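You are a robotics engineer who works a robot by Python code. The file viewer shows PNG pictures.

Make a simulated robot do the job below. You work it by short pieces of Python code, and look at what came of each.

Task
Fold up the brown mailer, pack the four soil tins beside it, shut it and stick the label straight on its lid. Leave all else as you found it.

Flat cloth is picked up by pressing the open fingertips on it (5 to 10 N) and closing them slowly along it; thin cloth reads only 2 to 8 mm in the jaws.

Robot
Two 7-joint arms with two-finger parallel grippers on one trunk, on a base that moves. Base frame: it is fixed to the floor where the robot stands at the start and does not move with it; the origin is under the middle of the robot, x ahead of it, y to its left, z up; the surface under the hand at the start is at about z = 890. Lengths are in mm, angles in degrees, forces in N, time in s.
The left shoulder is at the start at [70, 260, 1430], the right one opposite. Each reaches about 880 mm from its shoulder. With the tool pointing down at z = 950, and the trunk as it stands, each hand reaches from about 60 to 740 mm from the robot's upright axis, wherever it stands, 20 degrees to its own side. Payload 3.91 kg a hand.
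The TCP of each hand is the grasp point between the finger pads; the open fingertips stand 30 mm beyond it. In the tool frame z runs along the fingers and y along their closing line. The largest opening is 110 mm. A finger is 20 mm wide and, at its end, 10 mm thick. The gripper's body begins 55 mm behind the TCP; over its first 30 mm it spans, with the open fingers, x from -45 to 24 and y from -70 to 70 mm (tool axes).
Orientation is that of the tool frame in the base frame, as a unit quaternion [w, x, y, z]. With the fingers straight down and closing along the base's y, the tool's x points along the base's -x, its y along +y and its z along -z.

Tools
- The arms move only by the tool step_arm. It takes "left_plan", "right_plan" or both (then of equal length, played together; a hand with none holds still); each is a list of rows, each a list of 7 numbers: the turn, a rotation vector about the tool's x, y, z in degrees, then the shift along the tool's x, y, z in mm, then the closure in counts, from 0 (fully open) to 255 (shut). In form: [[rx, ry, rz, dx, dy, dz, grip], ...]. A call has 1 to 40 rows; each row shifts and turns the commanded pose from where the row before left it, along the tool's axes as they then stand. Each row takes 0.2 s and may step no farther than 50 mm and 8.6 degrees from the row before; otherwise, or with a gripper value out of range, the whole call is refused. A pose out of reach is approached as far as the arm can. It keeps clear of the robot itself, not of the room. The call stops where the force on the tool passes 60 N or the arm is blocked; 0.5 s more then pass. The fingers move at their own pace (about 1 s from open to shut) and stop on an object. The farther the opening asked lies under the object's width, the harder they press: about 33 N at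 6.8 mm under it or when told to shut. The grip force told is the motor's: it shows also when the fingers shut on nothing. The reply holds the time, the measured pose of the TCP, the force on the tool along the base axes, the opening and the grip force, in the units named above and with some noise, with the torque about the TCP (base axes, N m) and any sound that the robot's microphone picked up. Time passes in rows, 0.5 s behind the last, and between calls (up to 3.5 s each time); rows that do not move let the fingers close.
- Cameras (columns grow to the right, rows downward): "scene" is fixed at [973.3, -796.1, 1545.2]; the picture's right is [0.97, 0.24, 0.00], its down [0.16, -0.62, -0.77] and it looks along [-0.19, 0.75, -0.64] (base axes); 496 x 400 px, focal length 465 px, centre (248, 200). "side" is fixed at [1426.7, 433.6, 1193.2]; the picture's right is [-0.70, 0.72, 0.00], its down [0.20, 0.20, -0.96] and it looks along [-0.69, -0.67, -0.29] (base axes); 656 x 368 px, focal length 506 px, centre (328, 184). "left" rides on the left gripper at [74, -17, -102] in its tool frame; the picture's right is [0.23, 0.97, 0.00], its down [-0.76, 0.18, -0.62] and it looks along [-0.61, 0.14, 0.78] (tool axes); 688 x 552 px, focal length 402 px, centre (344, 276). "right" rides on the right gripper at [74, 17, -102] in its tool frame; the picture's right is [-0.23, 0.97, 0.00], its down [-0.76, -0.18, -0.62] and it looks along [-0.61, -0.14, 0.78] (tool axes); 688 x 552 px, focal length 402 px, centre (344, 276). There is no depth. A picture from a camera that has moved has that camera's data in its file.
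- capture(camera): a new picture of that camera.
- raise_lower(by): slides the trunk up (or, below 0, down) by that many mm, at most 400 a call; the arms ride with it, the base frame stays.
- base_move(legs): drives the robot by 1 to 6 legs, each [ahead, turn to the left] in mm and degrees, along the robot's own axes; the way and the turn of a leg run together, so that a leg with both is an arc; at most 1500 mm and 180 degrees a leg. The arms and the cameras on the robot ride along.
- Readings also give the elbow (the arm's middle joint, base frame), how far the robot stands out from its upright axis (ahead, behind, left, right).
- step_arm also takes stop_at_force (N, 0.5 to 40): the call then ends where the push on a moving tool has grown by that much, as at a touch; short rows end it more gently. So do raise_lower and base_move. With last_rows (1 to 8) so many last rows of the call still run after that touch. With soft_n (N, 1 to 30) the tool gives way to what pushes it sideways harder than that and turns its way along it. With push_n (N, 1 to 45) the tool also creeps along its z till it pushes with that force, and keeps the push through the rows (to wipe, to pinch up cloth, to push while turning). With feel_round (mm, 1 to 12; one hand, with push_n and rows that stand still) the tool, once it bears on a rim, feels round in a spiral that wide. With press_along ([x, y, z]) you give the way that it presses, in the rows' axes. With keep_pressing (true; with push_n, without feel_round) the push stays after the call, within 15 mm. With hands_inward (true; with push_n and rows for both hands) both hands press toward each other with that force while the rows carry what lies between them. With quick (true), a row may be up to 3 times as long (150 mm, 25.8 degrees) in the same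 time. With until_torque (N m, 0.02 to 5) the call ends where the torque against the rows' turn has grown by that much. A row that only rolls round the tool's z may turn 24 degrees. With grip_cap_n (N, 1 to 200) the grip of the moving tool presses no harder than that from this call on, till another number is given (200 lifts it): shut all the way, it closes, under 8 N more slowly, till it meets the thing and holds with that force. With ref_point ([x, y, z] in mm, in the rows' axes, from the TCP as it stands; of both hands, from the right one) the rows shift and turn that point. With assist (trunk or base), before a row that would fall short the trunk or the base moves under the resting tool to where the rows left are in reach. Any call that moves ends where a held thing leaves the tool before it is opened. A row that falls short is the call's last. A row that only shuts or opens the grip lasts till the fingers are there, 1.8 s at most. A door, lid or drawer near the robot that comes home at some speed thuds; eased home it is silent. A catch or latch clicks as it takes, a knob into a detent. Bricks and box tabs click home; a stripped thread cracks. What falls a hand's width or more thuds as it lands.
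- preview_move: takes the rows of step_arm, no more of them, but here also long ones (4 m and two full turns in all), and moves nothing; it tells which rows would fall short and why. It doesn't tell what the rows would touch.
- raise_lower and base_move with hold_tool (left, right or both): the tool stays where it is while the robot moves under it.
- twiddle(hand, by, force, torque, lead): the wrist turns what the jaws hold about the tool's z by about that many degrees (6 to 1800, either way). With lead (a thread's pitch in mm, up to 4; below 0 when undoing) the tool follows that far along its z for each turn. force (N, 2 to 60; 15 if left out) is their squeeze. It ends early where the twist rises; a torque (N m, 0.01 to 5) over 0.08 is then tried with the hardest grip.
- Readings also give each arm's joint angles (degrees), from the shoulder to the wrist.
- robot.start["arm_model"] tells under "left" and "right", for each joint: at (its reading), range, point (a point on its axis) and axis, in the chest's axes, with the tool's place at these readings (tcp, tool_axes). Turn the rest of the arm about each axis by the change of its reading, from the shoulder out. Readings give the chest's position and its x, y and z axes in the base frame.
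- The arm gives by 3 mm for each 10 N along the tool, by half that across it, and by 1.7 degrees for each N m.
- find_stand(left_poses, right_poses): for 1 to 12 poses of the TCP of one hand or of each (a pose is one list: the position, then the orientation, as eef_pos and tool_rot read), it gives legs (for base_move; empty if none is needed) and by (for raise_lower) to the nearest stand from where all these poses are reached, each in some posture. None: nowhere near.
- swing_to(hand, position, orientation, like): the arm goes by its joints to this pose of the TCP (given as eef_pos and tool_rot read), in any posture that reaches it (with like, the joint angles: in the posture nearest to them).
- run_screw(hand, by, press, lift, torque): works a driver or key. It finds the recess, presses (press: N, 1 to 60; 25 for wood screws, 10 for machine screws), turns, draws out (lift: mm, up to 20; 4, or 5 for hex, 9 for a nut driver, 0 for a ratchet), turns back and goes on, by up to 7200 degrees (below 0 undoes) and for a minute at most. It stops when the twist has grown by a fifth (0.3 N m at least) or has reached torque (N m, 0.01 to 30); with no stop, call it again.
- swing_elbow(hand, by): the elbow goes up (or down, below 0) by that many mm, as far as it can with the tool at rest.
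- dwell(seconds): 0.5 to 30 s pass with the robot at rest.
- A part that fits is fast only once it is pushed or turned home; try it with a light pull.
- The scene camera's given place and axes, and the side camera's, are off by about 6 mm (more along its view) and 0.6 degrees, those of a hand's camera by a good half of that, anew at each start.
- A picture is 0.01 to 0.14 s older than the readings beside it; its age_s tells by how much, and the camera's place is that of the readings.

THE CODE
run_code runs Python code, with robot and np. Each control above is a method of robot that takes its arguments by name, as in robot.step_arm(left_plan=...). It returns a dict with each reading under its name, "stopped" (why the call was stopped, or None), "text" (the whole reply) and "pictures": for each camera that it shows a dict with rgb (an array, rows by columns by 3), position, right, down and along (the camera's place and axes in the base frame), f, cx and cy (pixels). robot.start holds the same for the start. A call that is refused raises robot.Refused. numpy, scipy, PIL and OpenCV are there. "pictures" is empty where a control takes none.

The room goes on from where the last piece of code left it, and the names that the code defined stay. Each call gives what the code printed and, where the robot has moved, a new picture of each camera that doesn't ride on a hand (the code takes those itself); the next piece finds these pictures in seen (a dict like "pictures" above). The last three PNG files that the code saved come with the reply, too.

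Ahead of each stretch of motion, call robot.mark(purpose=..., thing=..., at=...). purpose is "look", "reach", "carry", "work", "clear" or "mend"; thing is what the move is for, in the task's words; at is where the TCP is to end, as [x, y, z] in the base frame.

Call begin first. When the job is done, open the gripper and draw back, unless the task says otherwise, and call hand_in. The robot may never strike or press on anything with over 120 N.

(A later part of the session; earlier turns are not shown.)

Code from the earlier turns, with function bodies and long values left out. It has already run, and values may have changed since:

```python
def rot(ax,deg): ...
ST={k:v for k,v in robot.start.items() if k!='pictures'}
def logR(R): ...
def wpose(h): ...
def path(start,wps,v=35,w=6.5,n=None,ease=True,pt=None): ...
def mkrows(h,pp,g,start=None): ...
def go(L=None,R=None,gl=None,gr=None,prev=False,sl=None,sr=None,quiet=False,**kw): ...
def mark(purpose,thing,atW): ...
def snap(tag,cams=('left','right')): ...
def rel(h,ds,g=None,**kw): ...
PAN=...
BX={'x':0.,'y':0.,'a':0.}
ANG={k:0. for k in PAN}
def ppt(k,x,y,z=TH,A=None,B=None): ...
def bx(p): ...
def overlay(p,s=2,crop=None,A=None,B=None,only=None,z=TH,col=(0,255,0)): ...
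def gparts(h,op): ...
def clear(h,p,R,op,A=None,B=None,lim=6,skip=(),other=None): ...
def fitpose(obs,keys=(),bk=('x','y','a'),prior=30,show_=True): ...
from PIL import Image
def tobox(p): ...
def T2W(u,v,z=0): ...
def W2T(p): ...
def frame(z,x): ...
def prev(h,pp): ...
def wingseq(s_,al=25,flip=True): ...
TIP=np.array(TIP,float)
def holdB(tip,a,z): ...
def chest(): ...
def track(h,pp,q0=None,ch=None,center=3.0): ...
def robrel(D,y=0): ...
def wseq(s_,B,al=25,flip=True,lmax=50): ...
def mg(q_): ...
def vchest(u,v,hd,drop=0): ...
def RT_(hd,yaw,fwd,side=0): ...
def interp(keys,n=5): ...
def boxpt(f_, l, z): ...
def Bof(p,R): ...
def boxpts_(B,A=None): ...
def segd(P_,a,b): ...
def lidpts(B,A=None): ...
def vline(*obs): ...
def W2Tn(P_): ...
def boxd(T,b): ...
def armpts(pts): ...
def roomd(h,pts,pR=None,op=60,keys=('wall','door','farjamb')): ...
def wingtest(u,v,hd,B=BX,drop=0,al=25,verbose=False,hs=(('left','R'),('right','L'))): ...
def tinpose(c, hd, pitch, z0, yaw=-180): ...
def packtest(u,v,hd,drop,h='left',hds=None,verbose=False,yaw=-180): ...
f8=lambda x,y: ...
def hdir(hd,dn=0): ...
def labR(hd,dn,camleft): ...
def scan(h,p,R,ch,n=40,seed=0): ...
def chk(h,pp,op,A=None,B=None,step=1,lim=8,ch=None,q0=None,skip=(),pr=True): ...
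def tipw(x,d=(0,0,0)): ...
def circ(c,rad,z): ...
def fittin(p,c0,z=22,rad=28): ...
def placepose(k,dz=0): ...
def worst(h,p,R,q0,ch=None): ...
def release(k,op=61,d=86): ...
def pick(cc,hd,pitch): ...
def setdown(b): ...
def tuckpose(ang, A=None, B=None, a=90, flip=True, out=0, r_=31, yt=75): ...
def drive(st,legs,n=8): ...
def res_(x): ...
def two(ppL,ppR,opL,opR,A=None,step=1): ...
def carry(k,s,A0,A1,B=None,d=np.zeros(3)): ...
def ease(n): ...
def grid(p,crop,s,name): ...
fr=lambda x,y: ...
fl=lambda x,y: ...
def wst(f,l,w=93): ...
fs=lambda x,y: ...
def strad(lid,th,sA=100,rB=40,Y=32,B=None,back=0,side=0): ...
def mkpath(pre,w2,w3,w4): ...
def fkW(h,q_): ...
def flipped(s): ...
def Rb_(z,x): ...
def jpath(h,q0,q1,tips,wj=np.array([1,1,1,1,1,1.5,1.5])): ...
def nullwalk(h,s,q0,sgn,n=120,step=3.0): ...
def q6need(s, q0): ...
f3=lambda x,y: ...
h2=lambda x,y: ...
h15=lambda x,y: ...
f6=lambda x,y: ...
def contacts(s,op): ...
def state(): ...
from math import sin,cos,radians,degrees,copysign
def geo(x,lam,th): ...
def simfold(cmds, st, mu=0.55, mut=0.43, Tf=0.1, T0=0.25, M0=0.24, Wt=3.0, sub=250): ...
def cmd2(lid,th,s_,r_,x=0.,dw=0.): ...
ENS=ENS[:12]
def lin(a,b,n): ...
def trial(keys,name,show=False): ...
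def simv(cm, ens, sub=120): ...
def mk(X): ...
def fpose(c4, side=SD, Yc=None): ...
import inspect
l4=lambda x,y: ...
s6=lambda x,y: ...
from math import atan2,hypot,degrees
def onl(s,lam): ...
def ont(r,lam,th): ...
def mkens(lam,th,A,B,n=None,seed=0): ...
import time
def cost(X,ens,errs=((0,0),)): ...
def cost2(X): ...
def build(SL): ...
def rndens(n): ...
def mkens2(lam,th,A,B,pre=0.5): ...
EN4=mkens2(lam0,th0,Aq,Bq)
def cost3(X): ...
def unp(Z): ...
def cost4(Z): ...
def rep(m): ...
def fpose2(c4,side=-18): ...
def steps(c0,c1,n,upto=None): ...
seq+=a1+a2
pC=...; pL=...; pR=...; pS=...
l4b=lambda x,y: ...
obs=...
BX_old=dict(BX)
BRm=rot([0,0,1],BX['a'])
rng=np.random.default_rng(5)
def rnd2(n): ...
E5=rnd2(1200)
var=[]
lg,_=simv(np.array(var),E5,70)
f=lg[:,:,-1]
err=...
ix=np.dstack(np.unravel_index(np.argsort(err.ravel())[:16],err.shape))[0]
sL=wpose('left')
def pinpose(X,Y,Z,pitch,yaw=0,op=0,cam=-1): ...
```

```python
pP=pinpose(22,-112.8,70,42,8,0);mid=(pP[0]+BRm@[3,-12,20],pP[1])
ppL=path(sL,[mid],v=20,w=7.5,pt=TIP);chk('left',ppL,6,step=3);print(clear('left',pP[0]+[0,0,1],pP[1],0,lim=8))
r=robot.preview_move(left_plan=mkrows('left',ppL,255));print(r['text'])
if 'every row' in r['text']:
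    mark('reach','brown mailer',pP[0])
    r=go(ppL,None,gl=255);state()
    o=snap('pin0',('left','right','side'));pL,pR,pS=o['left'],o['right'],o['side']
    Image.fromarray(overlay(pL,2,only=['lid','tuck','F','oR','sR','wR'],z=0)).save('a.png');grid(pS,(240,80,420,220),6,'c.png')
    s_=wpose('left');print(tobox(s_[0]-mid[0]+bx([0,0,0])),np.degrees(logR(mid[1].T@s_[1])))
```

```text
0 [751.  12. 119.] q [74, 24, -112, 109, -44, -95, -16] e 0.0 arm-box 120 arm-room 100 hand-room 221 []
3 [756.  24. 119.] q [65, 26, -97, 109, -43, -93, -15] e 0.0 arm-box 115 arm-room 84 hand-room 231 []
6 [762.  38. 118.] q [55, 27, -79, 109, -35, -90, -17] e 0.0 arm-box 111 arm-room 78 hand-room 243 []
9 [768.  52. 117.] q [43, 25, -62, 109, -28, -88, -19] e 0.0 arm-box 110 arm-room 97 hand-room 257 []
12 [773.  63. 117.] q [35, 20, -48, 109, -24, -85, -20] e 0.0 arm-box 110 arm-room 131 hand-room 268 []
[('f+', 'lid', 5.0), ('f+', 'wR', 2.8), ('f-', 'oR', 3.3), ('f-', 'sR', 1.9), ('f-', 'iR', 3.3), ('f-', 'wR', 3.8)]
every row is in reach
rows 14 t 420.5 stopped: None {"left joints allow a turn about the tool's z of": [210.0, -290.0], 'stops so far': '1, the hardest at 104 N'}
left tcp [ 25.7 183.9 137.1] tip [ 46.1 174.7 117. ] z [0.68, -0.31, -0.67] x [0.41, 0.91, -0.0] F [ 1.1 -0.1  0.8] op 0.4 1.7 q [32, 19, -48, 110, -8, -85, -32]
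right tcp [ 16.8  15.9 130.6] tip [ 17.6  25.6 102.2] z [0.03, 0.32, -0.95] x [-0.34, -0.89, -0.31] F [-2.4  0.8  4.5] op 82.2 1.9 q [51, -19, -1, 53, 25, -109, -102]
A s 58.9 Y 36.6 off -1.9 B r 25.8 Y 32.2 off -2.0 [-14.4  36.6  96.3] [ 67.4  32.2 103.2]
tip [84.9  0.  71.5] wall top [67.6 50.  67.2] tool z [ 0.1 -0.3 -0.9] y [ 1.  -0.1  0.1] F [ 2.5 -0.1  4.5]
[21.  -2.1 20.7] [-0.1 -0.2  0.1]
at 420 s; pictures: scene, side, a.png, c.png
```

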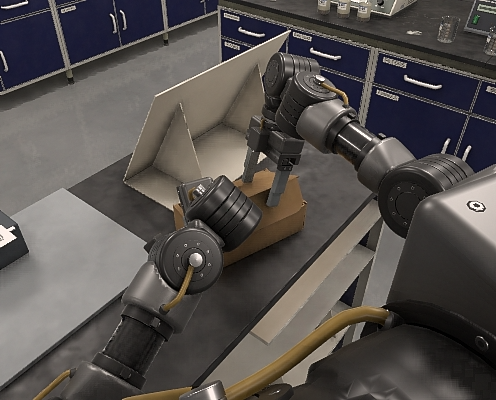

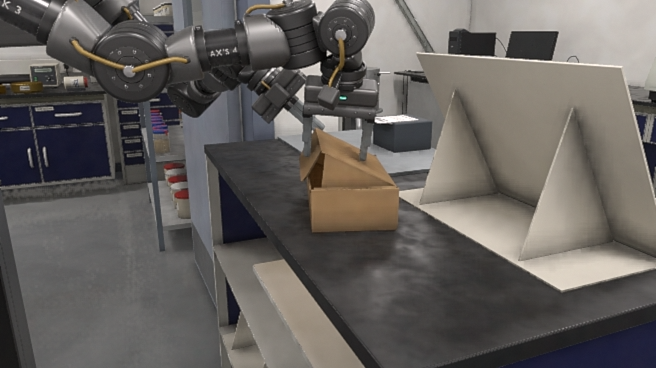

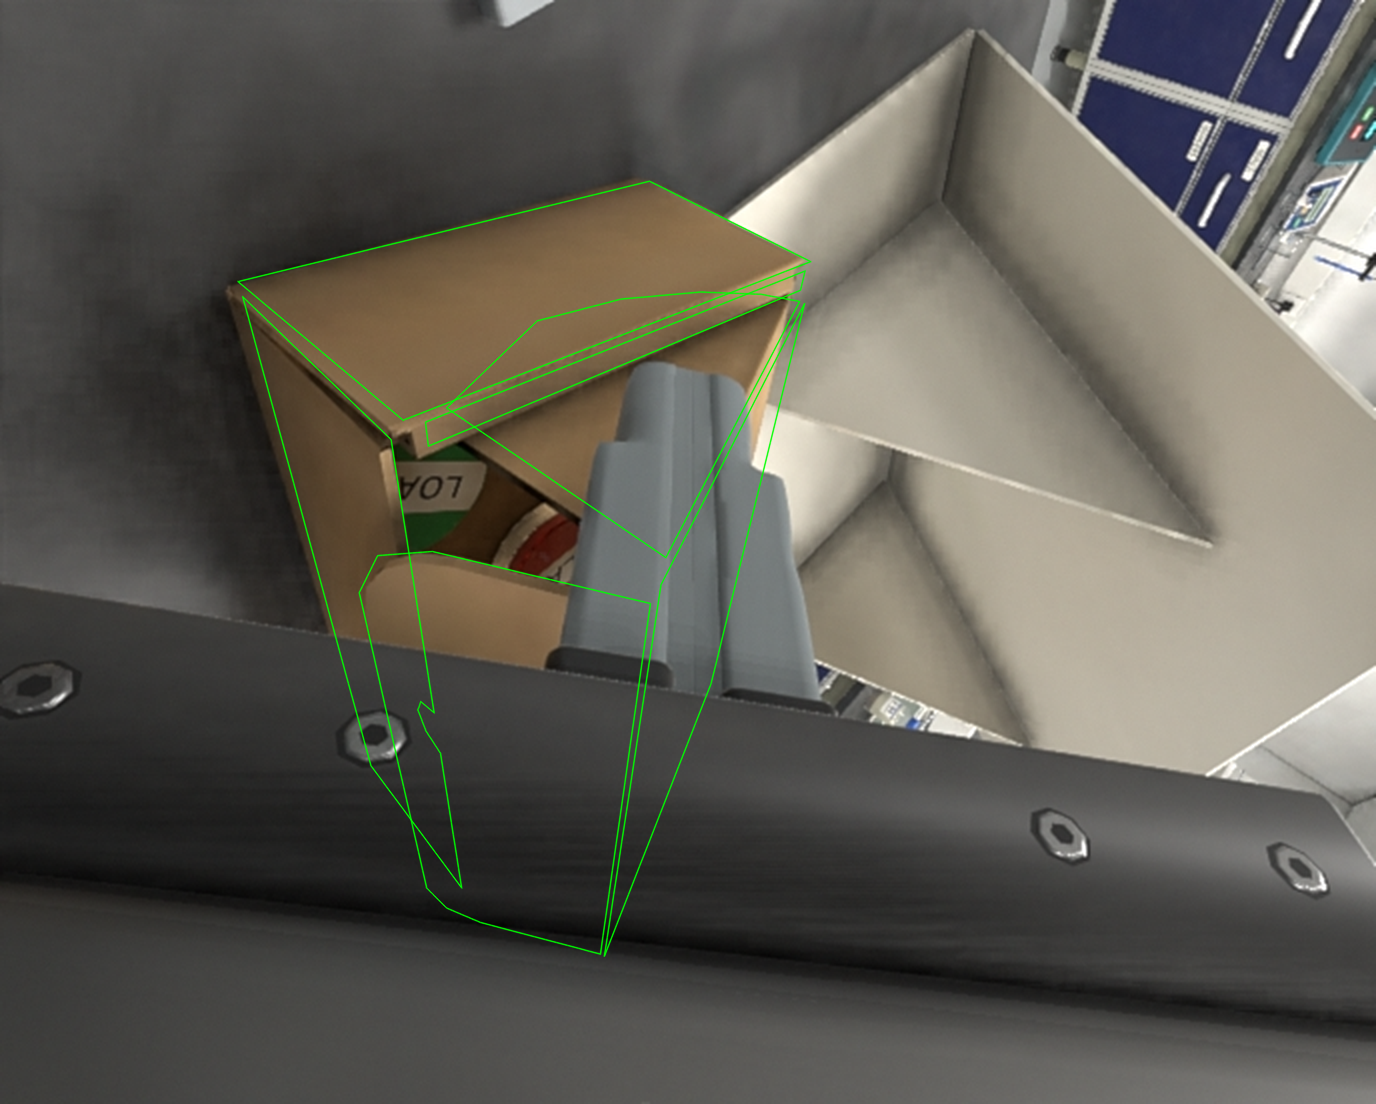

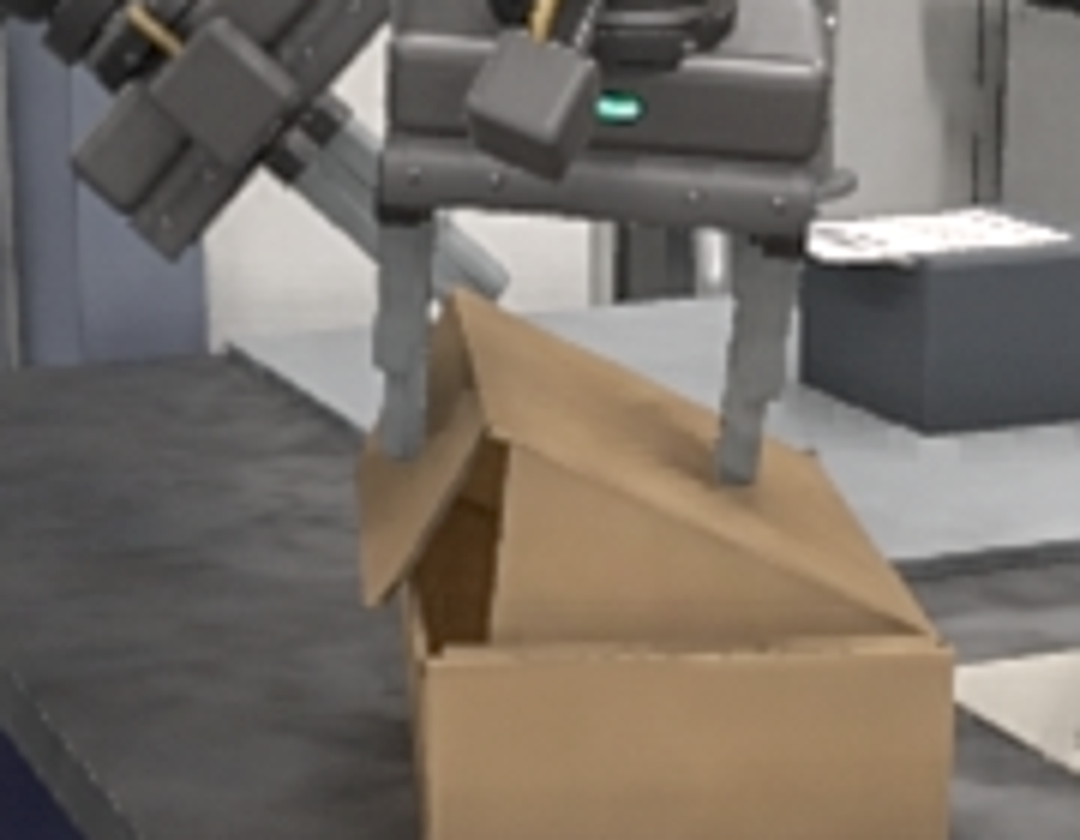

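```python
grid(pL,(100,70,440,330),4,'a.png')
```

```text
at 420 s; pictures: a.png
```

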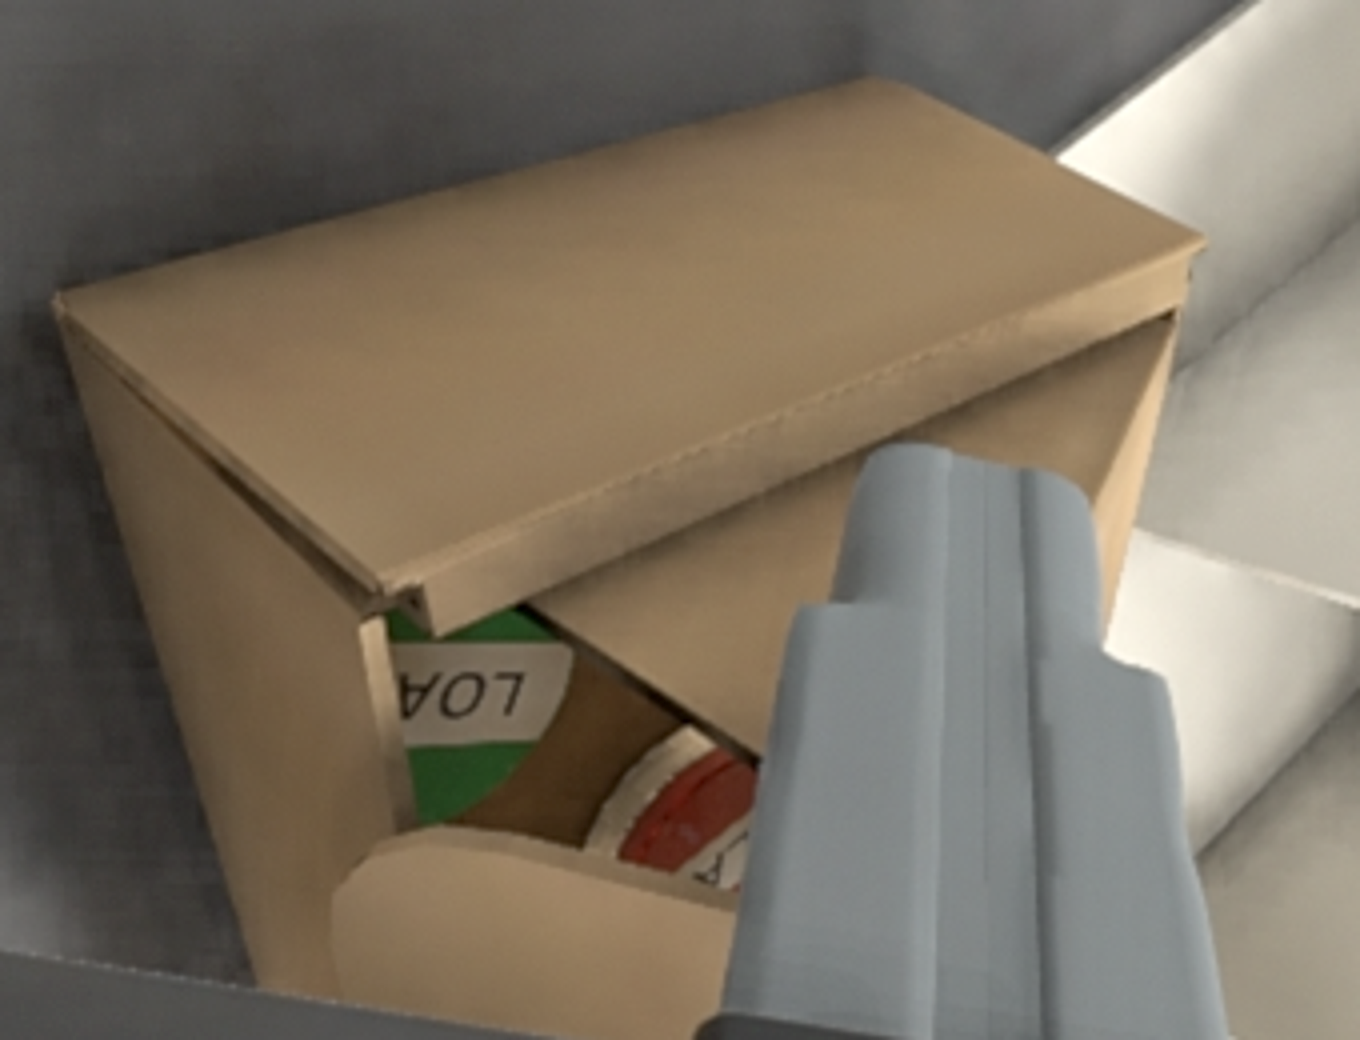

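```python
q4=lambda x,y:np.array([100+x/4,70+y/4])
BXg=dict(BX);ANGg=dict(ANG)
oL_=[(pL,'oR',(67.5,-175.5,0),q4(382,588)),(pL,'oR',(-67.5,-175.5,0),q4(1205,240)),(pL,'oR',(67.5,-107.5,0),q4(65,297)),(pL,'oR',(-67.5,-107.5,0),q4(885,77)),(pL,'F',(133.5,-105,0),q4(360,620))]
fitpose(oL_,bk=('x','y','a','z'));BXl=dict(BX)
wt=ppt('sR',22,-179,0);print(PAN['sR'][3],tobox(wt));wo=ppt('oR',22,-175.5,0)
BX.update(BXg);print('wall top in the general frame',tobox(wt),tobox(wo))
# squeeze with the box held
PAR=[dict(E5[b][1]) for b in dict.fromkeys(ix[:,1])][:10]
for p in PAR: p['Wt']+=3.5/p['mut']
lam0=radians(25.1);th0=radians(83.)
Aq,Bq=onl(58,lam0)-[0,.4],ont(27.5,lam0,th0)-[.4,.2];print(Aq,Bq)
EN4=[]
for p in PAR:
    s=dict(ENS[0][2]);s.update(x=0.,lam=lam0,th=th0,dx=0.75,dz=1.6,dw=0.8,fA=-1.5,fB=-2.,fT=2.2,fL=0.,lmin=66.3)
    Ac=Aq-[.75,1.6];Bc=Bq-[.75,1.6];d=Bc-Ac;w=np.linalg.norm(d);c=(Ac+Bc)/2;s['cmd']=(c[0],c[1],degrees(atan2(-d[1],d[0])),w-0.8);EN4.append((0,p,s))
P00=np.r_[Aq,Bq]-[.35,1.6,1.15,1.6];NS=(2,4)
def unp(Z):
    out=[]
    for j,w in enumerate((81.2,None)):
        w=Z[:,6] if w is None else w;a=np.radians(Z[:,3*j+2]);out+=[Z[:,3*j],Z[:,3*j+1],Z[:,3*j]+w*np.cos(a),Z[:,3*j+1]+w*np.sin(a)]
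    return np.stack(out,1)
def cost5(Z):
    X=unp(Z);tot=0
    for e in ((0,1.2),(0,-1.2)):
        cm=mk(X);n=cm.shape[1];cm=cm+np.array([e[0],e[1],e[0],e[1]])*np.minimum(1,np.arange(1,n+1)/2)[None,:,None]
        lg,_=simv(cm,EN4,90);tipX,tipZ=lg[...,9],lg[...,10]
        c=np.maximum(0,tipX[:,:,-1]-60)**2*0.3+np.maximum(0,55-tipX[:,:,-1])**2*0.1
        low=np.where(tipX>62,np.maximum(0,74-tipZ),0)[...,1:];c+=(low**2).max(-1)*1.0
        sl=np.abs(lg[...,0]).max(-1);c+=sl*1.0+sl**2*0.1+np.maximum(0,lg[...,5].max(-1)-20)**2*0.2+np.maximum(0,lg[...,1].max(-1)-34)**2*0.5+np.maximum(0,18-lg[...,4].min(-1))**2+np.maximum(0,lg[...,4].max(-1)-45)**2
        tot=tot+c.mean(1)
    return tot/2+np.maximum(0,Z[:,5]-8)**2*3+np.maximum(0,Z[:,6]-68)**2*0.3
m=np.array([-16,98,7,-18,97,6,67.]);S=np.diag([4,3,3,4,3,3,3.]);t0=time.time()
for it in range(25):
    X=rng.multivariate_normal(m,S,120);X[0]=m;c=cost5(X);el=X[np.argsort(c)[:20]];d=el-m;S=0.45*S+0.55*(d.T@d/len(el))+0.02*np.eye(7);m=el.mean(0)
    if time.time()-t0>35: break
print(it,c[0],m,P00);m6=m.copy();rep(m6)
```

```text
pose {'x': 49.9, 'y': 41.4, 'a': 165.3, 'z': -3.1}
res [0.8 0.2 1.  0.2 0.3]
[(63.5, -175.5), (63.5, -181.5), (-63.5, -181.5), (-63.5, -175.5)] [  22.  -104.    67.6]
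wall top in the general frame [  23.6 -102.3   67.6] [  23.7 -107.1   66.2]
[-14.   95.3] [ 66.6 102. ]
24 26.015827630827353 [-22.4  94.5   5.8 -22.7  96.4   8.1  65.1] [-14.4  93.7  65.5 100.4]
0 [-18.4  94.1  61.9 101.6] [-1.9 25.4 83.  57.2 27.1  2.6  6.3  5.9  4.  85.3 73.1] | 83.0 87.0 72.0
1 [-22.4  94.5  58.3 102.7] [-4.9 25.9 83.7 56.4 27.2  1.5  6.3  5.9  3.4 84.6 74. ] | 81.0 88.0 72.0
2 [-22.5  95.   54.2 103.4] [-6.2 26.7 88.1 57.4 26.5  5.5  8.5  5.3  4.7 80.6 73.5] | 78.0 84.0 72.0
3 [-22.6  95.4  50.  104.1] [-6.8 27.5 94.3 58.1 25.9  8.4 10.2  5.1  6.  74.6 72.8] | 71.0 76.0 71.0
4 [-22.6  95.9  45.9 104.8] [ -7.1  28.5 101.4  58.4  25.6  11.   11.8   4.7   7.2  67.3  72.5] | 63.0 69.0 70.0
5 [-22.7  96.4  41.7 105.5] [ -7.2  29.5 109.2  58.6  25.6  13.1  13.2   4.2   8.2  59.2  72.6] | 54.0 62.0 70.0
6 [-22.7  96.4  41.7 105.5] [ -7.2  29.5 110.5  58.5  25.6  12.4  11.5   3.7   8.2  57.7  72.5] | 52.0 61.0 70.0
[[ -6.9  29.6 111.1  58.2  25.8  12.1  11.7   3.7   8.   57.1  72.5]
 [ -8.2  28.7 108.7  59.6  24.1  10.9  11.    4.4   7.8  59.6  70.9]
 [ -7.   29.7 111.1  58.3  25.9  12.2  11.4   3.3   8.4  57.1  72.7]
 [ -8.9  27.9 107.7  60.5  22.9   9.1   9.8   5.1   7.4  60.7  69.5]
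 [ -6.8  30.5 110.1  58.1  27.1  16.   13.2   3.2   9.4  58.1  74.5]
 [ -6.5  30.5 111.6  57.7  27.2  15.1  11.8   2.8   8.9  56.5  74.2]
 [ -6.9  29.9 110.3  58.3  26.2  13.1  12.8   3.7   8.7  58.   73.2]
 [ -5.5  29.8 115.8  56.7  26.4  10.    9.    2.6   6.7  52.1  72.3]
 [ -7.3  30.4 108.8  58.3  27.1  16.6  14.5   3.    9.5  59.5  74.7]
 [ -7.6  28.5 110.2  59.5  23.8   9.    9.8   5.3   7.4  58.1  70.2]]
at 420 s; pictures: none, as the robot has not moved
```

```python
for m in ([-14,98,7,-14,100.5,8,65.],[-14,100,6,-14.5,101,7.5,64.5],[-13,101,7,-14,101,8,64.5]):
    m=np.array(m);print(m,cost5(m[None]));cm=mk(unp(m[None]));lg,P0=simv(cm,EN4,200)
    for j in range(cm.shape[1]): print(j,cm[0,j],lg[0,:,j].mean(0),'|',lg[0,:,j,9].min().round(),lg[0,:,j,9].max().round(),lg[0,:,j,10].min().round(),lg[0,:,j,0].min().round())
```

```text
[-14.   98.    7.  -14.  100.5   8.   65. ] [130.4]
0 [-14.2  95.8  66.  104.2] [-0.1 25.6 78.5 59.2 26.9  1.   5.1  3.9  2.5 89.3 76.4] | 89.0 90.0 76.0 -0.0
1 [-14.   98.   66.6 107.9] [-0.2 26.6 74.6 60.6 26.6  0.   4.5  4.2  2.1 92.3 81.6] | 92.0 93.0 80.0 -1.0
2 [-14.   98.6  62.5 108.3] [-1.6 27.2 78.2 62.4 26.1  2.1  6.1  4.9  3.1 89.2 80.9] | 88.0 91.0 78.0 -2.0
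3 [-14.   99.2  58.5 108.7] [-2.5 28.  83.5 63.5 25.3  4.2  7.4  4.9  4.1 84.5 79.5] | 80.0 87.0 77.0 -3.0
4 [-14.   99.9  54.4 109.1] [-3.3 28.7 89.3 64.5 24.5  6.4  8.8  4.7  5.1 79.1 78. ] | 73.0 83.0 76.0 -5.0
5 [-14.  100.5  50.4 109.5] [-3.9 29.4 95.9 65.2 23.9  8.6 10.4  4.4  6.  72.7 76.7] | 65.0 80.0 74.0 -7.0
6 [-14.  100.5  50.4 109.5] [-3.9 29.5 96.3 65.2 24.   8.5  9.9  4.2  6.1 72.2 76.6] | 64.0 79.0 74.0 -7.0
[-14.  100.    6.  -14.5 101.    7.5  64.5] [139.2]
0 [-14.2  96.8  66.1 104.4] [-0.3 25.8 78.  60.  27.3  0.   4.9  4.5  2.2 89.7 77.1] | 89.0 91.0 76.0 -1.0
1 [-14.  100.   66.8 108.5] [-0.3 26.8 73.9 61.6 26.9  0.   4.4  4.1  2.1 92.7 82.7] | 92.0 95.0 81.0 -1.0
2 [-14.1 100.2  62.4 108.7] [-2.7 27.2 76.7 64.1 26.6  0.   5.4  5.1  2.4 90.5 82. ] | 89.0 94.0 79.0 -5.0
3 [-14.2 100.5  58.1 109. ] [-4.4 27.9 81.1 65.5 26.   3.1  6.6  5.   3.6 86.7 80.9] | 85.0 90.0 78.0 -6.0
4 [-14.4 100.8  53.8 109.2] [-5.2 28.6 86.9 66.4 24.9  6.   8.2  5.   5.  81.4 79. ] | 78.0 84.0 77.0 -6.0
5 [-14.5 101.   49.4 109.4] [-5.8 29.3 93.8 66.9 24.   9.3 10.   4.8  6.5 74.8 77.2] | 70.0 79.0 75.0 -7.0
6 [-14.5 101.   49.4 109.4] [-5.7 29.3 94.3 66.9 24.1  9.1  9.4  4.6  6.6 74.3 77.1] | 70.0 79.0 75.0 -7.0
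[-13.  101.    7.  -14.  101.    8.   64.5] [190.2]
0 [-13.7  97.3  66.5 105.7] [-0.2 26.  76.6 60.5 27.   0.   4.6  4.2  2.1 90.8 78.6] | 90.0 92.0 77.0 -0.0
1 [-13.  101.   67.6 110.9] [-0.1 27.1 70.8 62.5 26.2  0.   3.7  3.3  2.  95.1 86. ] | 94.0 96.0 84.0 -1.0
2 [-13.2 101.   63.2 110.7] [-2.1 27.4 74.1 64.7 25.7  0.   5.3  5.1  2.4 92.5 84.5] | 91.0 95.0 82.0 -4.0
3 [-13.5 101.   58.7 110.4] [-3.9 28.  78.9 66.1 25.1  2.8  6.5  5.1  3.6 88.5 82.6] | 86.0 90.0 79.0 -5.0
4 [-13.8 101.   54.3 110.2] [-5.  28.5 84.7 67.  24.1  5.6  8.   5.2  5.1 83.4 80.1] | 79.0 86.0 77.0 -6.0
5 [-14.  101.   49.9 110. ] [-5.9 29.  91.4 67.6 23.2  9.1  9.9  5.2  6.8 77.1 77.8] | 71.0 82.0 75.0 -8.0
6 [-14.  101.   49.9 110. ] [-5.8 29.1 92.  67.6 23.2  8.9  9.3  5.   6.9 76.5 77.6] | 70.0 82.0 75.0 -8.0
at 420 s; pictures: none, as the robot has not moved
```

```python
def cost5(Z):
    X=unp(Z);tot=0
    for e in ((0,1.),(0,-1.)):
        cm=mk(X);n=cm.shape[1];cm=cm+np.array([e[0],e[1],e[0],e[1]])*np.minimum(1,np.arange(1,n+1)/2)[None,:,None]
        lg,_=simv(cm,EN4,120);tipX,tipZ=lg[...,9],lg[...,10]
        c=np.maximum(0,tipX[:,:,-1]-60)**2*0.3+np.maximum(0,55-tipX[:,:,-1])**2*0.1
        low=np.where(tipX>60,np.maximum(0,75.5-tipZ),0)[...,2:];c+=(low**2).max(-1)*1.5
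        sl=np.abs(lg[...,0]).max(-1);c+=sl*0.5+sl**2*0.1+np.maximum(0,lg[...,5].max(-1)-20)**2*0.2+np.maximum(0,lg[...,1].max(-1)-34)**2*0.5+np.maximum(0,18-lg[...,4].min(-1))**2+np.maximum(0,lg[...,4].max(-1)-45)**2
        tot=tot+c.mean(1)
    return tot/2+np.maximum(0,Z[:,5]-10)**2*3
m=np.array([-19,96,8,-20,98,9,61.]);S=np.diag([4,3,3,4,3,3,3.]);t0=time.time()
for it in range(25):
    X=rng.multivariate_normal(m,S,120);X[0]=m;c=cost5(X);el=X[np.argsort(c)[:20]];d=el-m;S=0.45*S+0.55*(d.T@d/len(el))+0.02*np.eye(7);m=el.mean(0)
    if time.time()-t0>35: break
print(it,c[0],m,P00);m6=m.copy();rep(m6)
BX.update(BXl);BRm=rot([0,0,1],BX['a']);pP=pinpose(15,-112.8,67.6,42,8,0);print(clear('left',pP[0]+[0,0,3],pP[1],0,lim=8));BRl=BRm.copy()
BX.update(BXg);BRm=rot([0,0,1],BX['a']);print(clear('left',pP[0]+[0,0,3],pP[1],0,lim=8))
sL=wpose('left');ppL=path(sL,[tipw(pP,BRl@[6,-5,18]),tipw(pP,[0,0,6])],v=12,w=7.5,pt=TIP);chk('left',ppL,0);two(ppL,[wpose('right')],0,82)
```

```text
24 22.914759011866067 [-22.7  95.4   6.3 -24.9  97.7  10.   65.1] [-14.4  93.7  65.5 100.4]
0 [-18.6  94.5  61.7 102.4] [-2.  25.6 82.8 57.2 27.   1.9  6.3  5.8  3.5 85.5 73.7] | 84.0 87.0 72.0
1 [-22.7  95.4  58.  104.3] [-5.1 26.4 83.3 56.6 26.9  0.8  6.2  5.7  2.9 85.  75.5] | 82.0 88.0 73.0
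2 [-23.3  95.9  53.3 105.5] [-7.  27.3 87.1 57.8 26.2  4.7  8.3  5.3  4.3 81.4 75.6] | 79.0 84.0 74.0
3 [-23.8  96.5  48.6 106.7] [-8.  28.3 92.9 58.6 25.3  7.6 10.1  5.3  5.8 75.8 75.3] | 73.0 77.0 73.0
4 [-24.3  97.1  43.9 107.9] [-8.7 29.5 99.7 59.1 24.7 10.5 11.9  5.1  7.3 69.  75.2] | 65.0 72.0 72.0
5 [-24.9  97.7  39.2 109. ] [ -9.1  30.7 107.3  59.4  24.5  13.   13.6   5.    8.6  61.   75.6] | 56.0 66.0 72.0
6 [-24.9  97.7  39.2 109. ] [ -9.   30.8 108.7  59.3  24.6  12.2  11.9   4.6   8.7  59.5  75.5] | 54.0 65.0 72.0
[[ -9.   30.7 108.9  59.1  24.6  12.1  12.4   4.4   8.5  59.3  75.3]
 [-11.1  29.3 104.8  61.1  22.2  10.4  11.4   5.    7.9  63.7  73.2]
 [ -9.1  30.8 108.9  59.2  24.6  12.1  12.    4.1   8.8  59.4  75.5]
 [-11.7  28.5 104.1  61.8  20.9   8.3  10.1   5.6   7.3  64.6  71.7]
 [ -7.4  32.4 110.6  58.   27.1  15.9  13.2   4.3  10.2  57.4  78.5]
 [ -7.1  32.4 112.1  57.7  27.2  15.   11.8   3.9   9.8  55.8  78.2]
 [ -8.7  31.2 108.5  59.   25.2  13.2  13.3   4.5   9.3  59.7  76.4]
 [ -7.3  31.2 114.2  57.6  25.5  10.3   9.4   3.6   7.4  53.7  75.3]
 [ -7.9  32.3 109.3  58.2  27.1  16.5  14.6   4.   10.4  58.8  78.7]
 [-10.7  28.9 105.8  61.1  21.5   8.2  10.5   6.2   7.4  62.7  72.1]]
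[('f+', 'lid', 4.3), ('f+', 'wR', 3.0), ('f-', 'oR', 4.4), ('f-', 'sR', 3.0), ('f-', 'iR', 4.4), ('f-', 'wR', 3.9)]
[('f+', 'lid', 2.8), ('f+', 'wR', 1.2), ('f-', 'oR', 2.9), ('f-', 'sR', 1.5), ('f-', 'iR', 2.9), ('f-', 'wR', 2.0)]
0 [770.  71. 113.] q [33, 19, -49, 108, -8, -84, -31] e 0.0 arm-box 103 arm-room 141 hand-room 269 []
1 [765.  75. 107.] q [34, 19, -50, 106, -7, -82, -30] e 0.0 arm-box 94 arm-room 139 hand-room 267 []
2 [760.  80. 100.] q [35, 19, -52, 104, -6, -81, -29] e 0.0 arm-box 84 arm-room 138 hand-room 266 []
3 [756.  85.  93.] q [36, 19, -54, 102, -5, -80, -28] e 0.0 arm-box 74 arm-room 137 hand-room 265 [('f+', 'wR', 7.3), ('f-', 'wR', 7.5)]
4 [753.  89.  86.] q [37, 19, -55, 100, -5, -79, -28] e 0.0 arm-box 66 arm-room 137 hand-room 266 [('f+', 'lid', 5.2), ('f+', 'wR', 4.0), ('f-', 'wR', 4.4)]
5 [752.  91.  80.] q [37, 19, -57, 98, -4, -78, -27] e 0.0 arm-box 60 arm-room 137 hand-room 266 [('f+', 'lid', 2.7), ('f+', 'wR', 1.4), ('f-', 'oR', 5.9), ('f-', 'sR', 4.5), ('f-', 'iR', 5.9), ('f-', 'wR', 2.0)]
hands [110, 106, 102, 99, 95, 92]
at 420 s; pictures: none, as the robot has not moved
```

```python
pP=(pP[0]+BRl@[0,-0.8,0],pP[1])
ppL=path(sL,[tipw(pP,BRl@[6,-5,20]),tipw(pP,[0,0,7])],v=12,w=7.5,pt=TIP)
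mark('work','brown mailer',pP[0])
r=go(ppL,None,quiet=True)
print(ST['left_ft_force'])
r=rel('left',[[0,0,-1.0*i] for i in range(1,12)],stop_at_force=6)
s_=wpose('left');print('below aim',(s_[0]-pP[0]).round(1))
```

```text
rows 5 t 421.9 stopped: None {"left joints allow a turn about the tool's z of": [270.0, -150.0], 'stops so far': '1, the hardest at 104 N'}
[-0.8, -0.7, -0.9]
rows 11 t 423.7 stopped: stopped in row 6 (left hand): the force on the tool changed by as much as was asked; the commanded pose now lies on the row's line, as far along as the tool got {"left joints allow a turn about the tool's z of": [270.0, -150.0], 'stops so far': '1, the hardest at 104 N', 'stopped in row 6 (left hand)': "the force on the tool changed by as much as was asked; the commanded pose now lies on the row's line, as far along as the tool got"}
left tcp [ 50.9 160.7  96.5] tip [ 71.5 152.2  76.4] z [0.69, -0.28, -0.67] x [0.38, 0.92, 0.0] F [-2.4  0.1  3.2] op 0.4 1.9 q [37, 19, -57, 98, -4, -78, -27]
right tcp [ 16.9  15.9 130.6] tip [ 17.7  25.5 102.2] z [0.03, 0.32, -0.95] x [-0.34, -0.89, -0.31] F [0.2 1.2 1.9] op 82.4 2.6 q [51, -19, -1, 53, 25, -109, -102]
below aim [ 1.3 -0.5  2.5]
at 424 s; pictures: scene, side
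```

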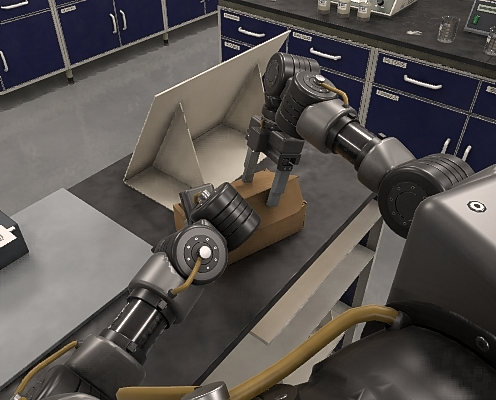

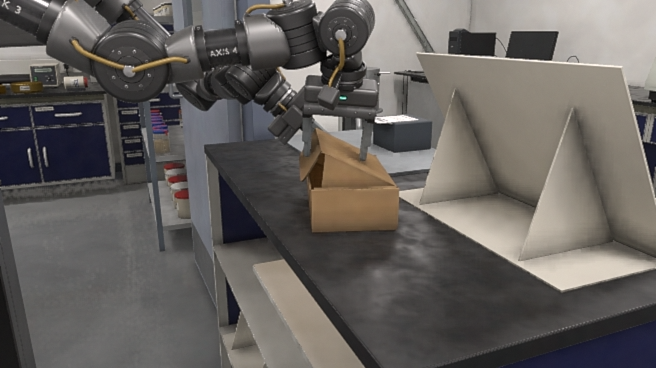

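```python
o=snap('pin1',('left','right','side'));pL,pR,pS=o['left'],o['right'],o['side']
grid(pL,(100,70,440,330),4,'a.png');Image.fromarray(overlay(pR,1.5,only=['lid','tuck'],z=0)).save('b.png');Image.fromarray(overlay(pS,8,crop=(280,110,420,240),only=['lid','tuck','F','oL'],z=0)).save('c.png')
```

```text
at 424 s; pictures: a.png, b.png, c.png
```

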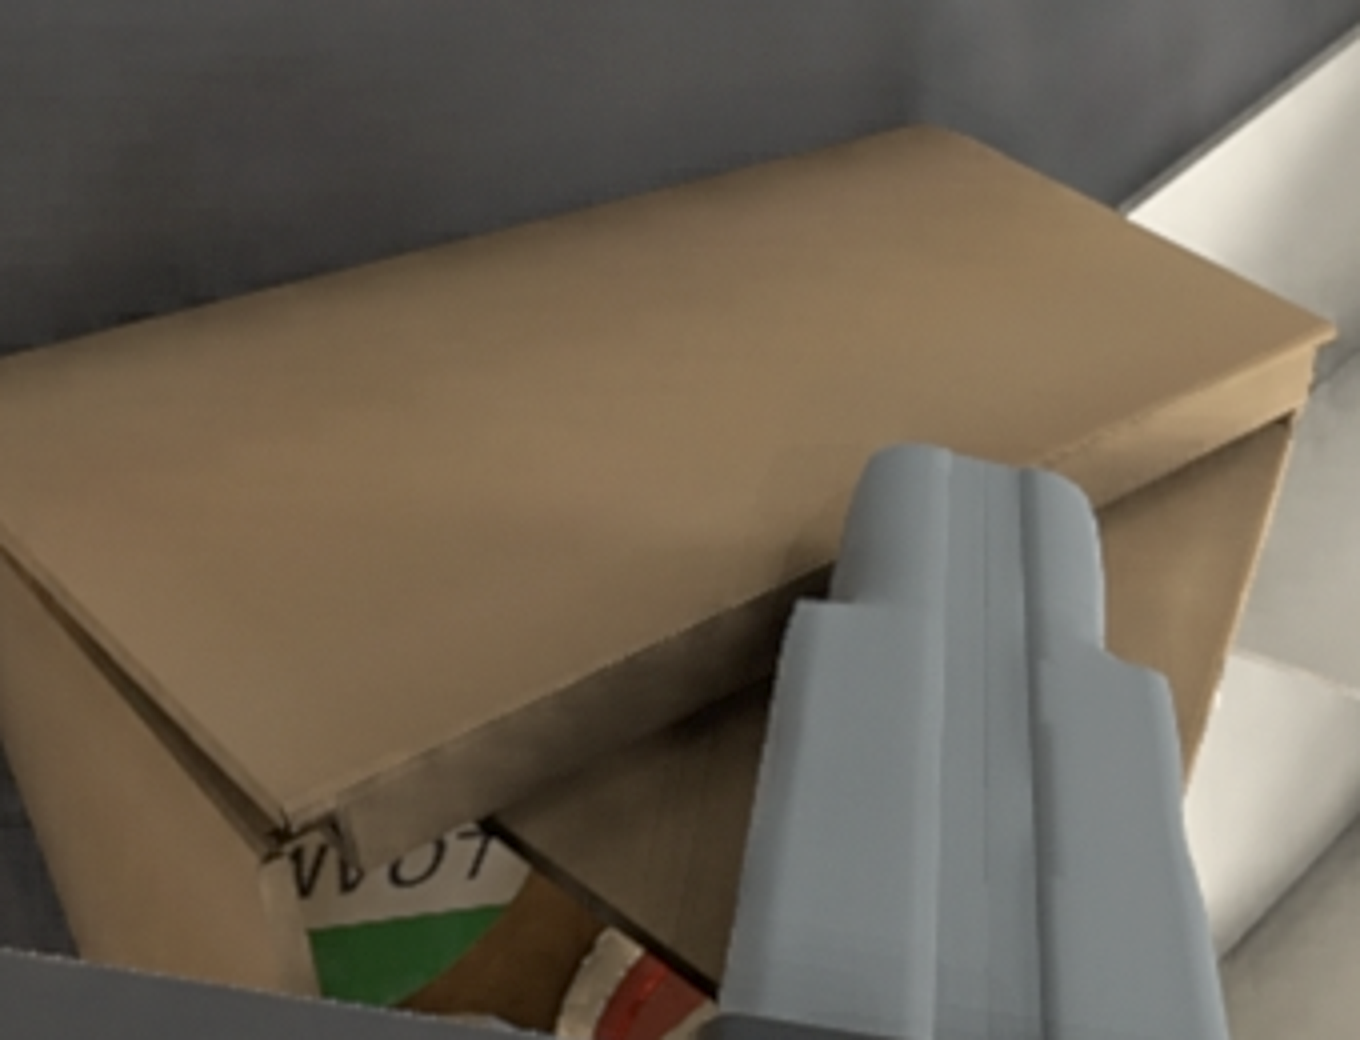

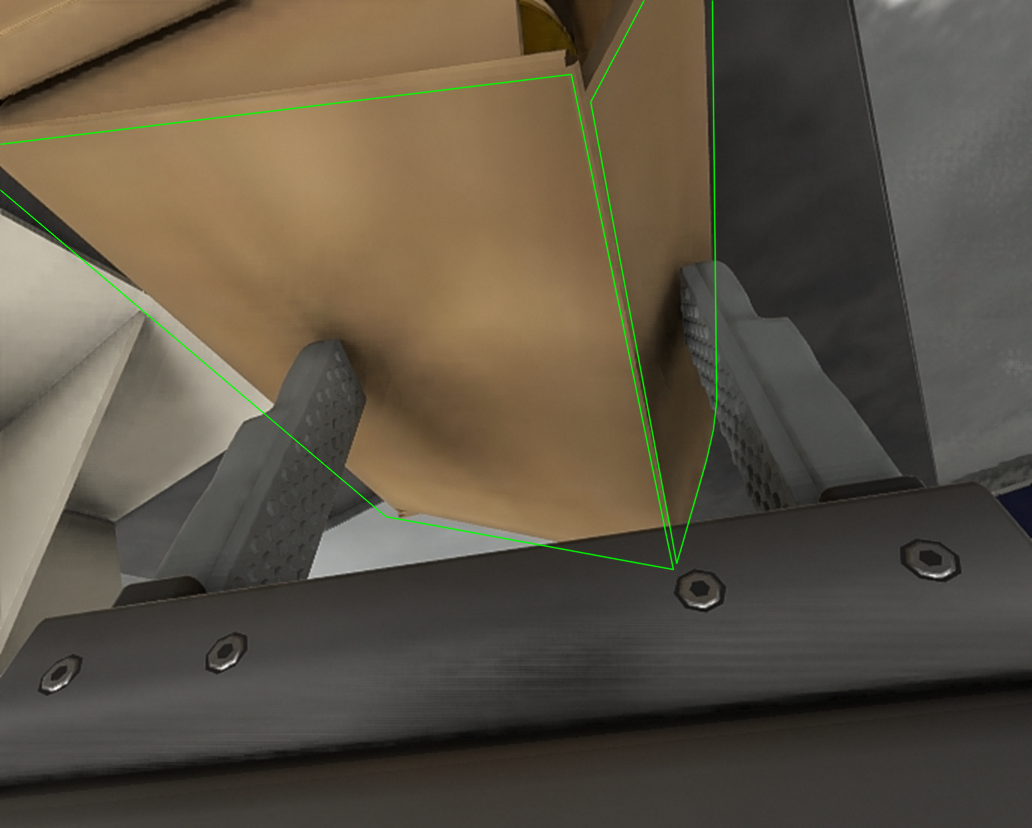

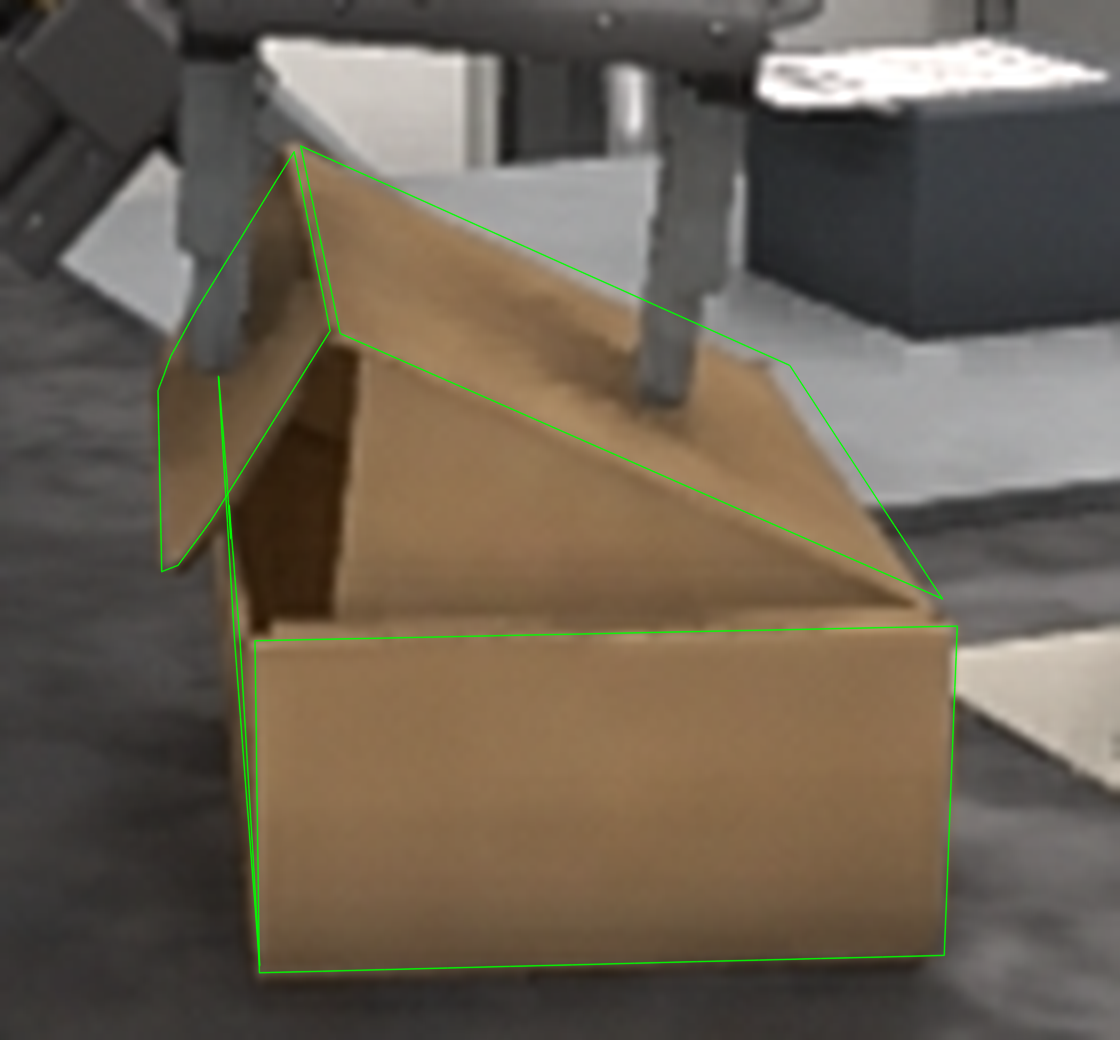

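```python
d=BRl@np.array([-0.2,0,-4.6])
r=rel('left',[d*x for x in (.25,.5,.75,1,1,1)],stop_at_force=32)
print([ (k,r[k]) for k in r if 'mean' in k])
```

```text
rows 6 t 425.1 stopped: None {'left_mean force': [0.92, -1.21, 6.84], 'right_mean force': [-0.33, -1.17, 2.23], "left joints allow a turn about the tool's z of": [270.0, -150.0], 'stops so far': '1, the hardest at 104 N'}
left tcp [ 50.1 161.2  95.9] tip [ 70.7 152.6  75.9] z [0.69, -0.29, -0.67] x [0.38, 0.92, -0.0] F [-2.  -0.1  7.1] op 0.4 1.3 q [38, 19, -57, 98, -3, -77, -27]
right tcp [ 16.5  15.9 130.9] tip [ 17.4  25.5 102.5] z [0.03, 0.32, -0.95] x [-0.34, -0.89, -0.31] F [-0.   1.4  2. ] op 82.3 2.7 q [52, -19, -1, 53, 25, -109, -102]
[('left_mean force', [0.92, -1.21, 6.84]), ('right_mean force', [-0.33, -1.17, 2.23])]
at 425 s; pictures: scene, side
```

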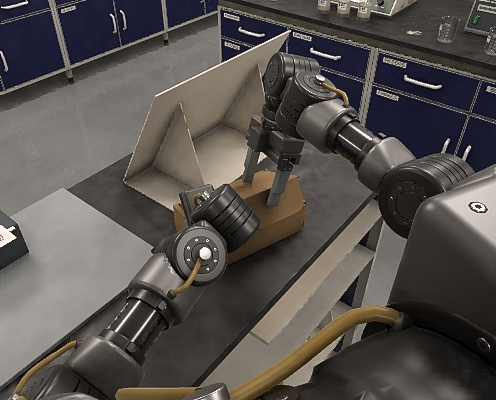

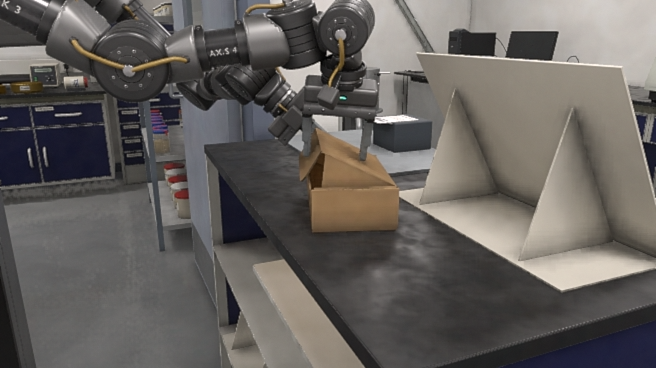

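```python
d=BRl@np.array([0,0,-3.])
r=rel('left',[d*x for x in (.33,.66,1,1,1)],stop_at_force=25)
```

```text
rows 5 t 426.2 stopped: None {'left_mean force': [0.63, -2.23, 12.77], 'right_mean force': [-0.74, -1.34, 2.89], "left joints allow a turn about the tool's z of": [270.0, -150.0], 'stops so far': '1, the hardest at 104 N'}
left tcp [ 50.5 161.   95.1] tip [ 71.2 152.3  75.2] z [0.69, -0.29, -0.66] x [0.38, 0.92, -0.01] F [-1.   1.5 12.6] op 0.4 1.7 q [38, 19, -58, 98, -3, -76, -26]
right tcp [ 15.6  15.7 130.1] tip [ 16.5  25.3 101.7] z [0.03, 0.32, -0.95] x [-0.34, -0.89, -0.31] F [0.2 0.7 3.1] op 82.1 1.3 q [52, -19, -1, 53, 25, -109, -102]
at 426 s; pictures: scene, side
```

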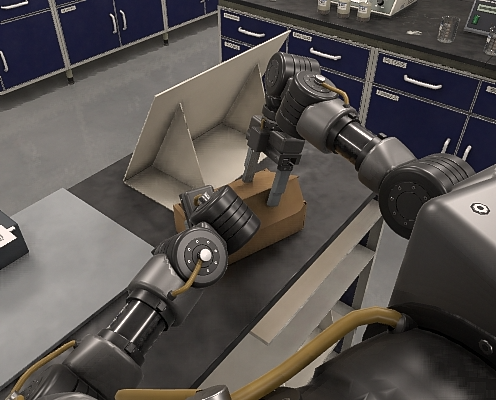

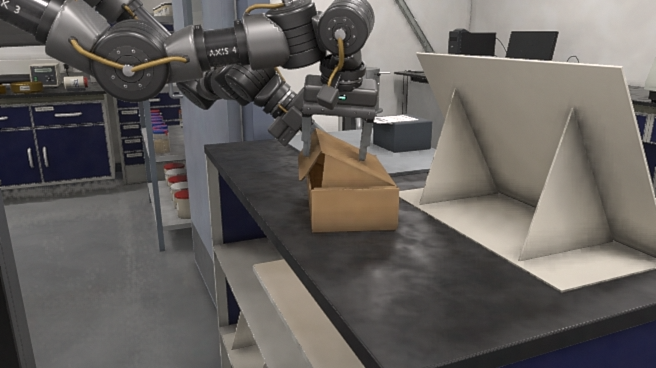

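```python
d=BRl@np.array([0,0,-5.5])
r=rel('left',[d*x for x in (.25,.5,.75,1,1,1)],stop_at_force=25)
state()
o=snap('pin2',('left','right','side'));pL,pR,pS=o['left'],o['right'],o['side']
grid(pL,(100,70,440,330),3,'a.png');Image.fromarray(overlay(pR,1.5,only=['lid','tuck'],z=0)).save('b.png');Image.fromarray(overlay(pS,8,crop=(280,110,420,240),only=['lid','tuck','F','oL'],z=0)).save('c.png')
```

```text
rows 6 t 427.6 stopped: None {'left_mean force': [0.2, -2.08, 20.9], 'right_mean force': [-0.02, -1.22, 2.22], "left joints allow a turn about the tool's z of": [270.0, -150.0], 'stops so far': '1, the hardest at 104 N'}
left tcp [ 49.2 161.8  94.7] tip [ 70.1 153.   75. ] z [0.7, -0.29, -0.66] x [0.38, 0.92, -0.01] F [-2.2  2.1 21. ] op 0.4 2.0 q [38, 20, -60, 98, -2, -76, -26]
right tcp [ 15.1  15.8 131.4] tip [ 16.   25.4 103. ] z [0.03, 0.32, -0.95] x [-0.34, -0.89, -0.31] F [-0.1  0.9  3.2] op 82.0 2.0 q [52, -19, -1, 53, 25, -109, -102]
A s 60.8 Y 37.4 off -2.0 B r 26.0 Y 32.8 off -3.6 [-12.8  37.4  97.1] [ 68.8  32.8 103.9]
tip [84.9  0.  71.5] wall top [67.6 50.  67.2] tool z [ 0.1 -0.3 -0.9] y [ 1.  -0.1  0.1] F [ 0.4 -0.9  3.2]
at 428 s; pictures: scene, side, a.png, b.png, c.png
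```

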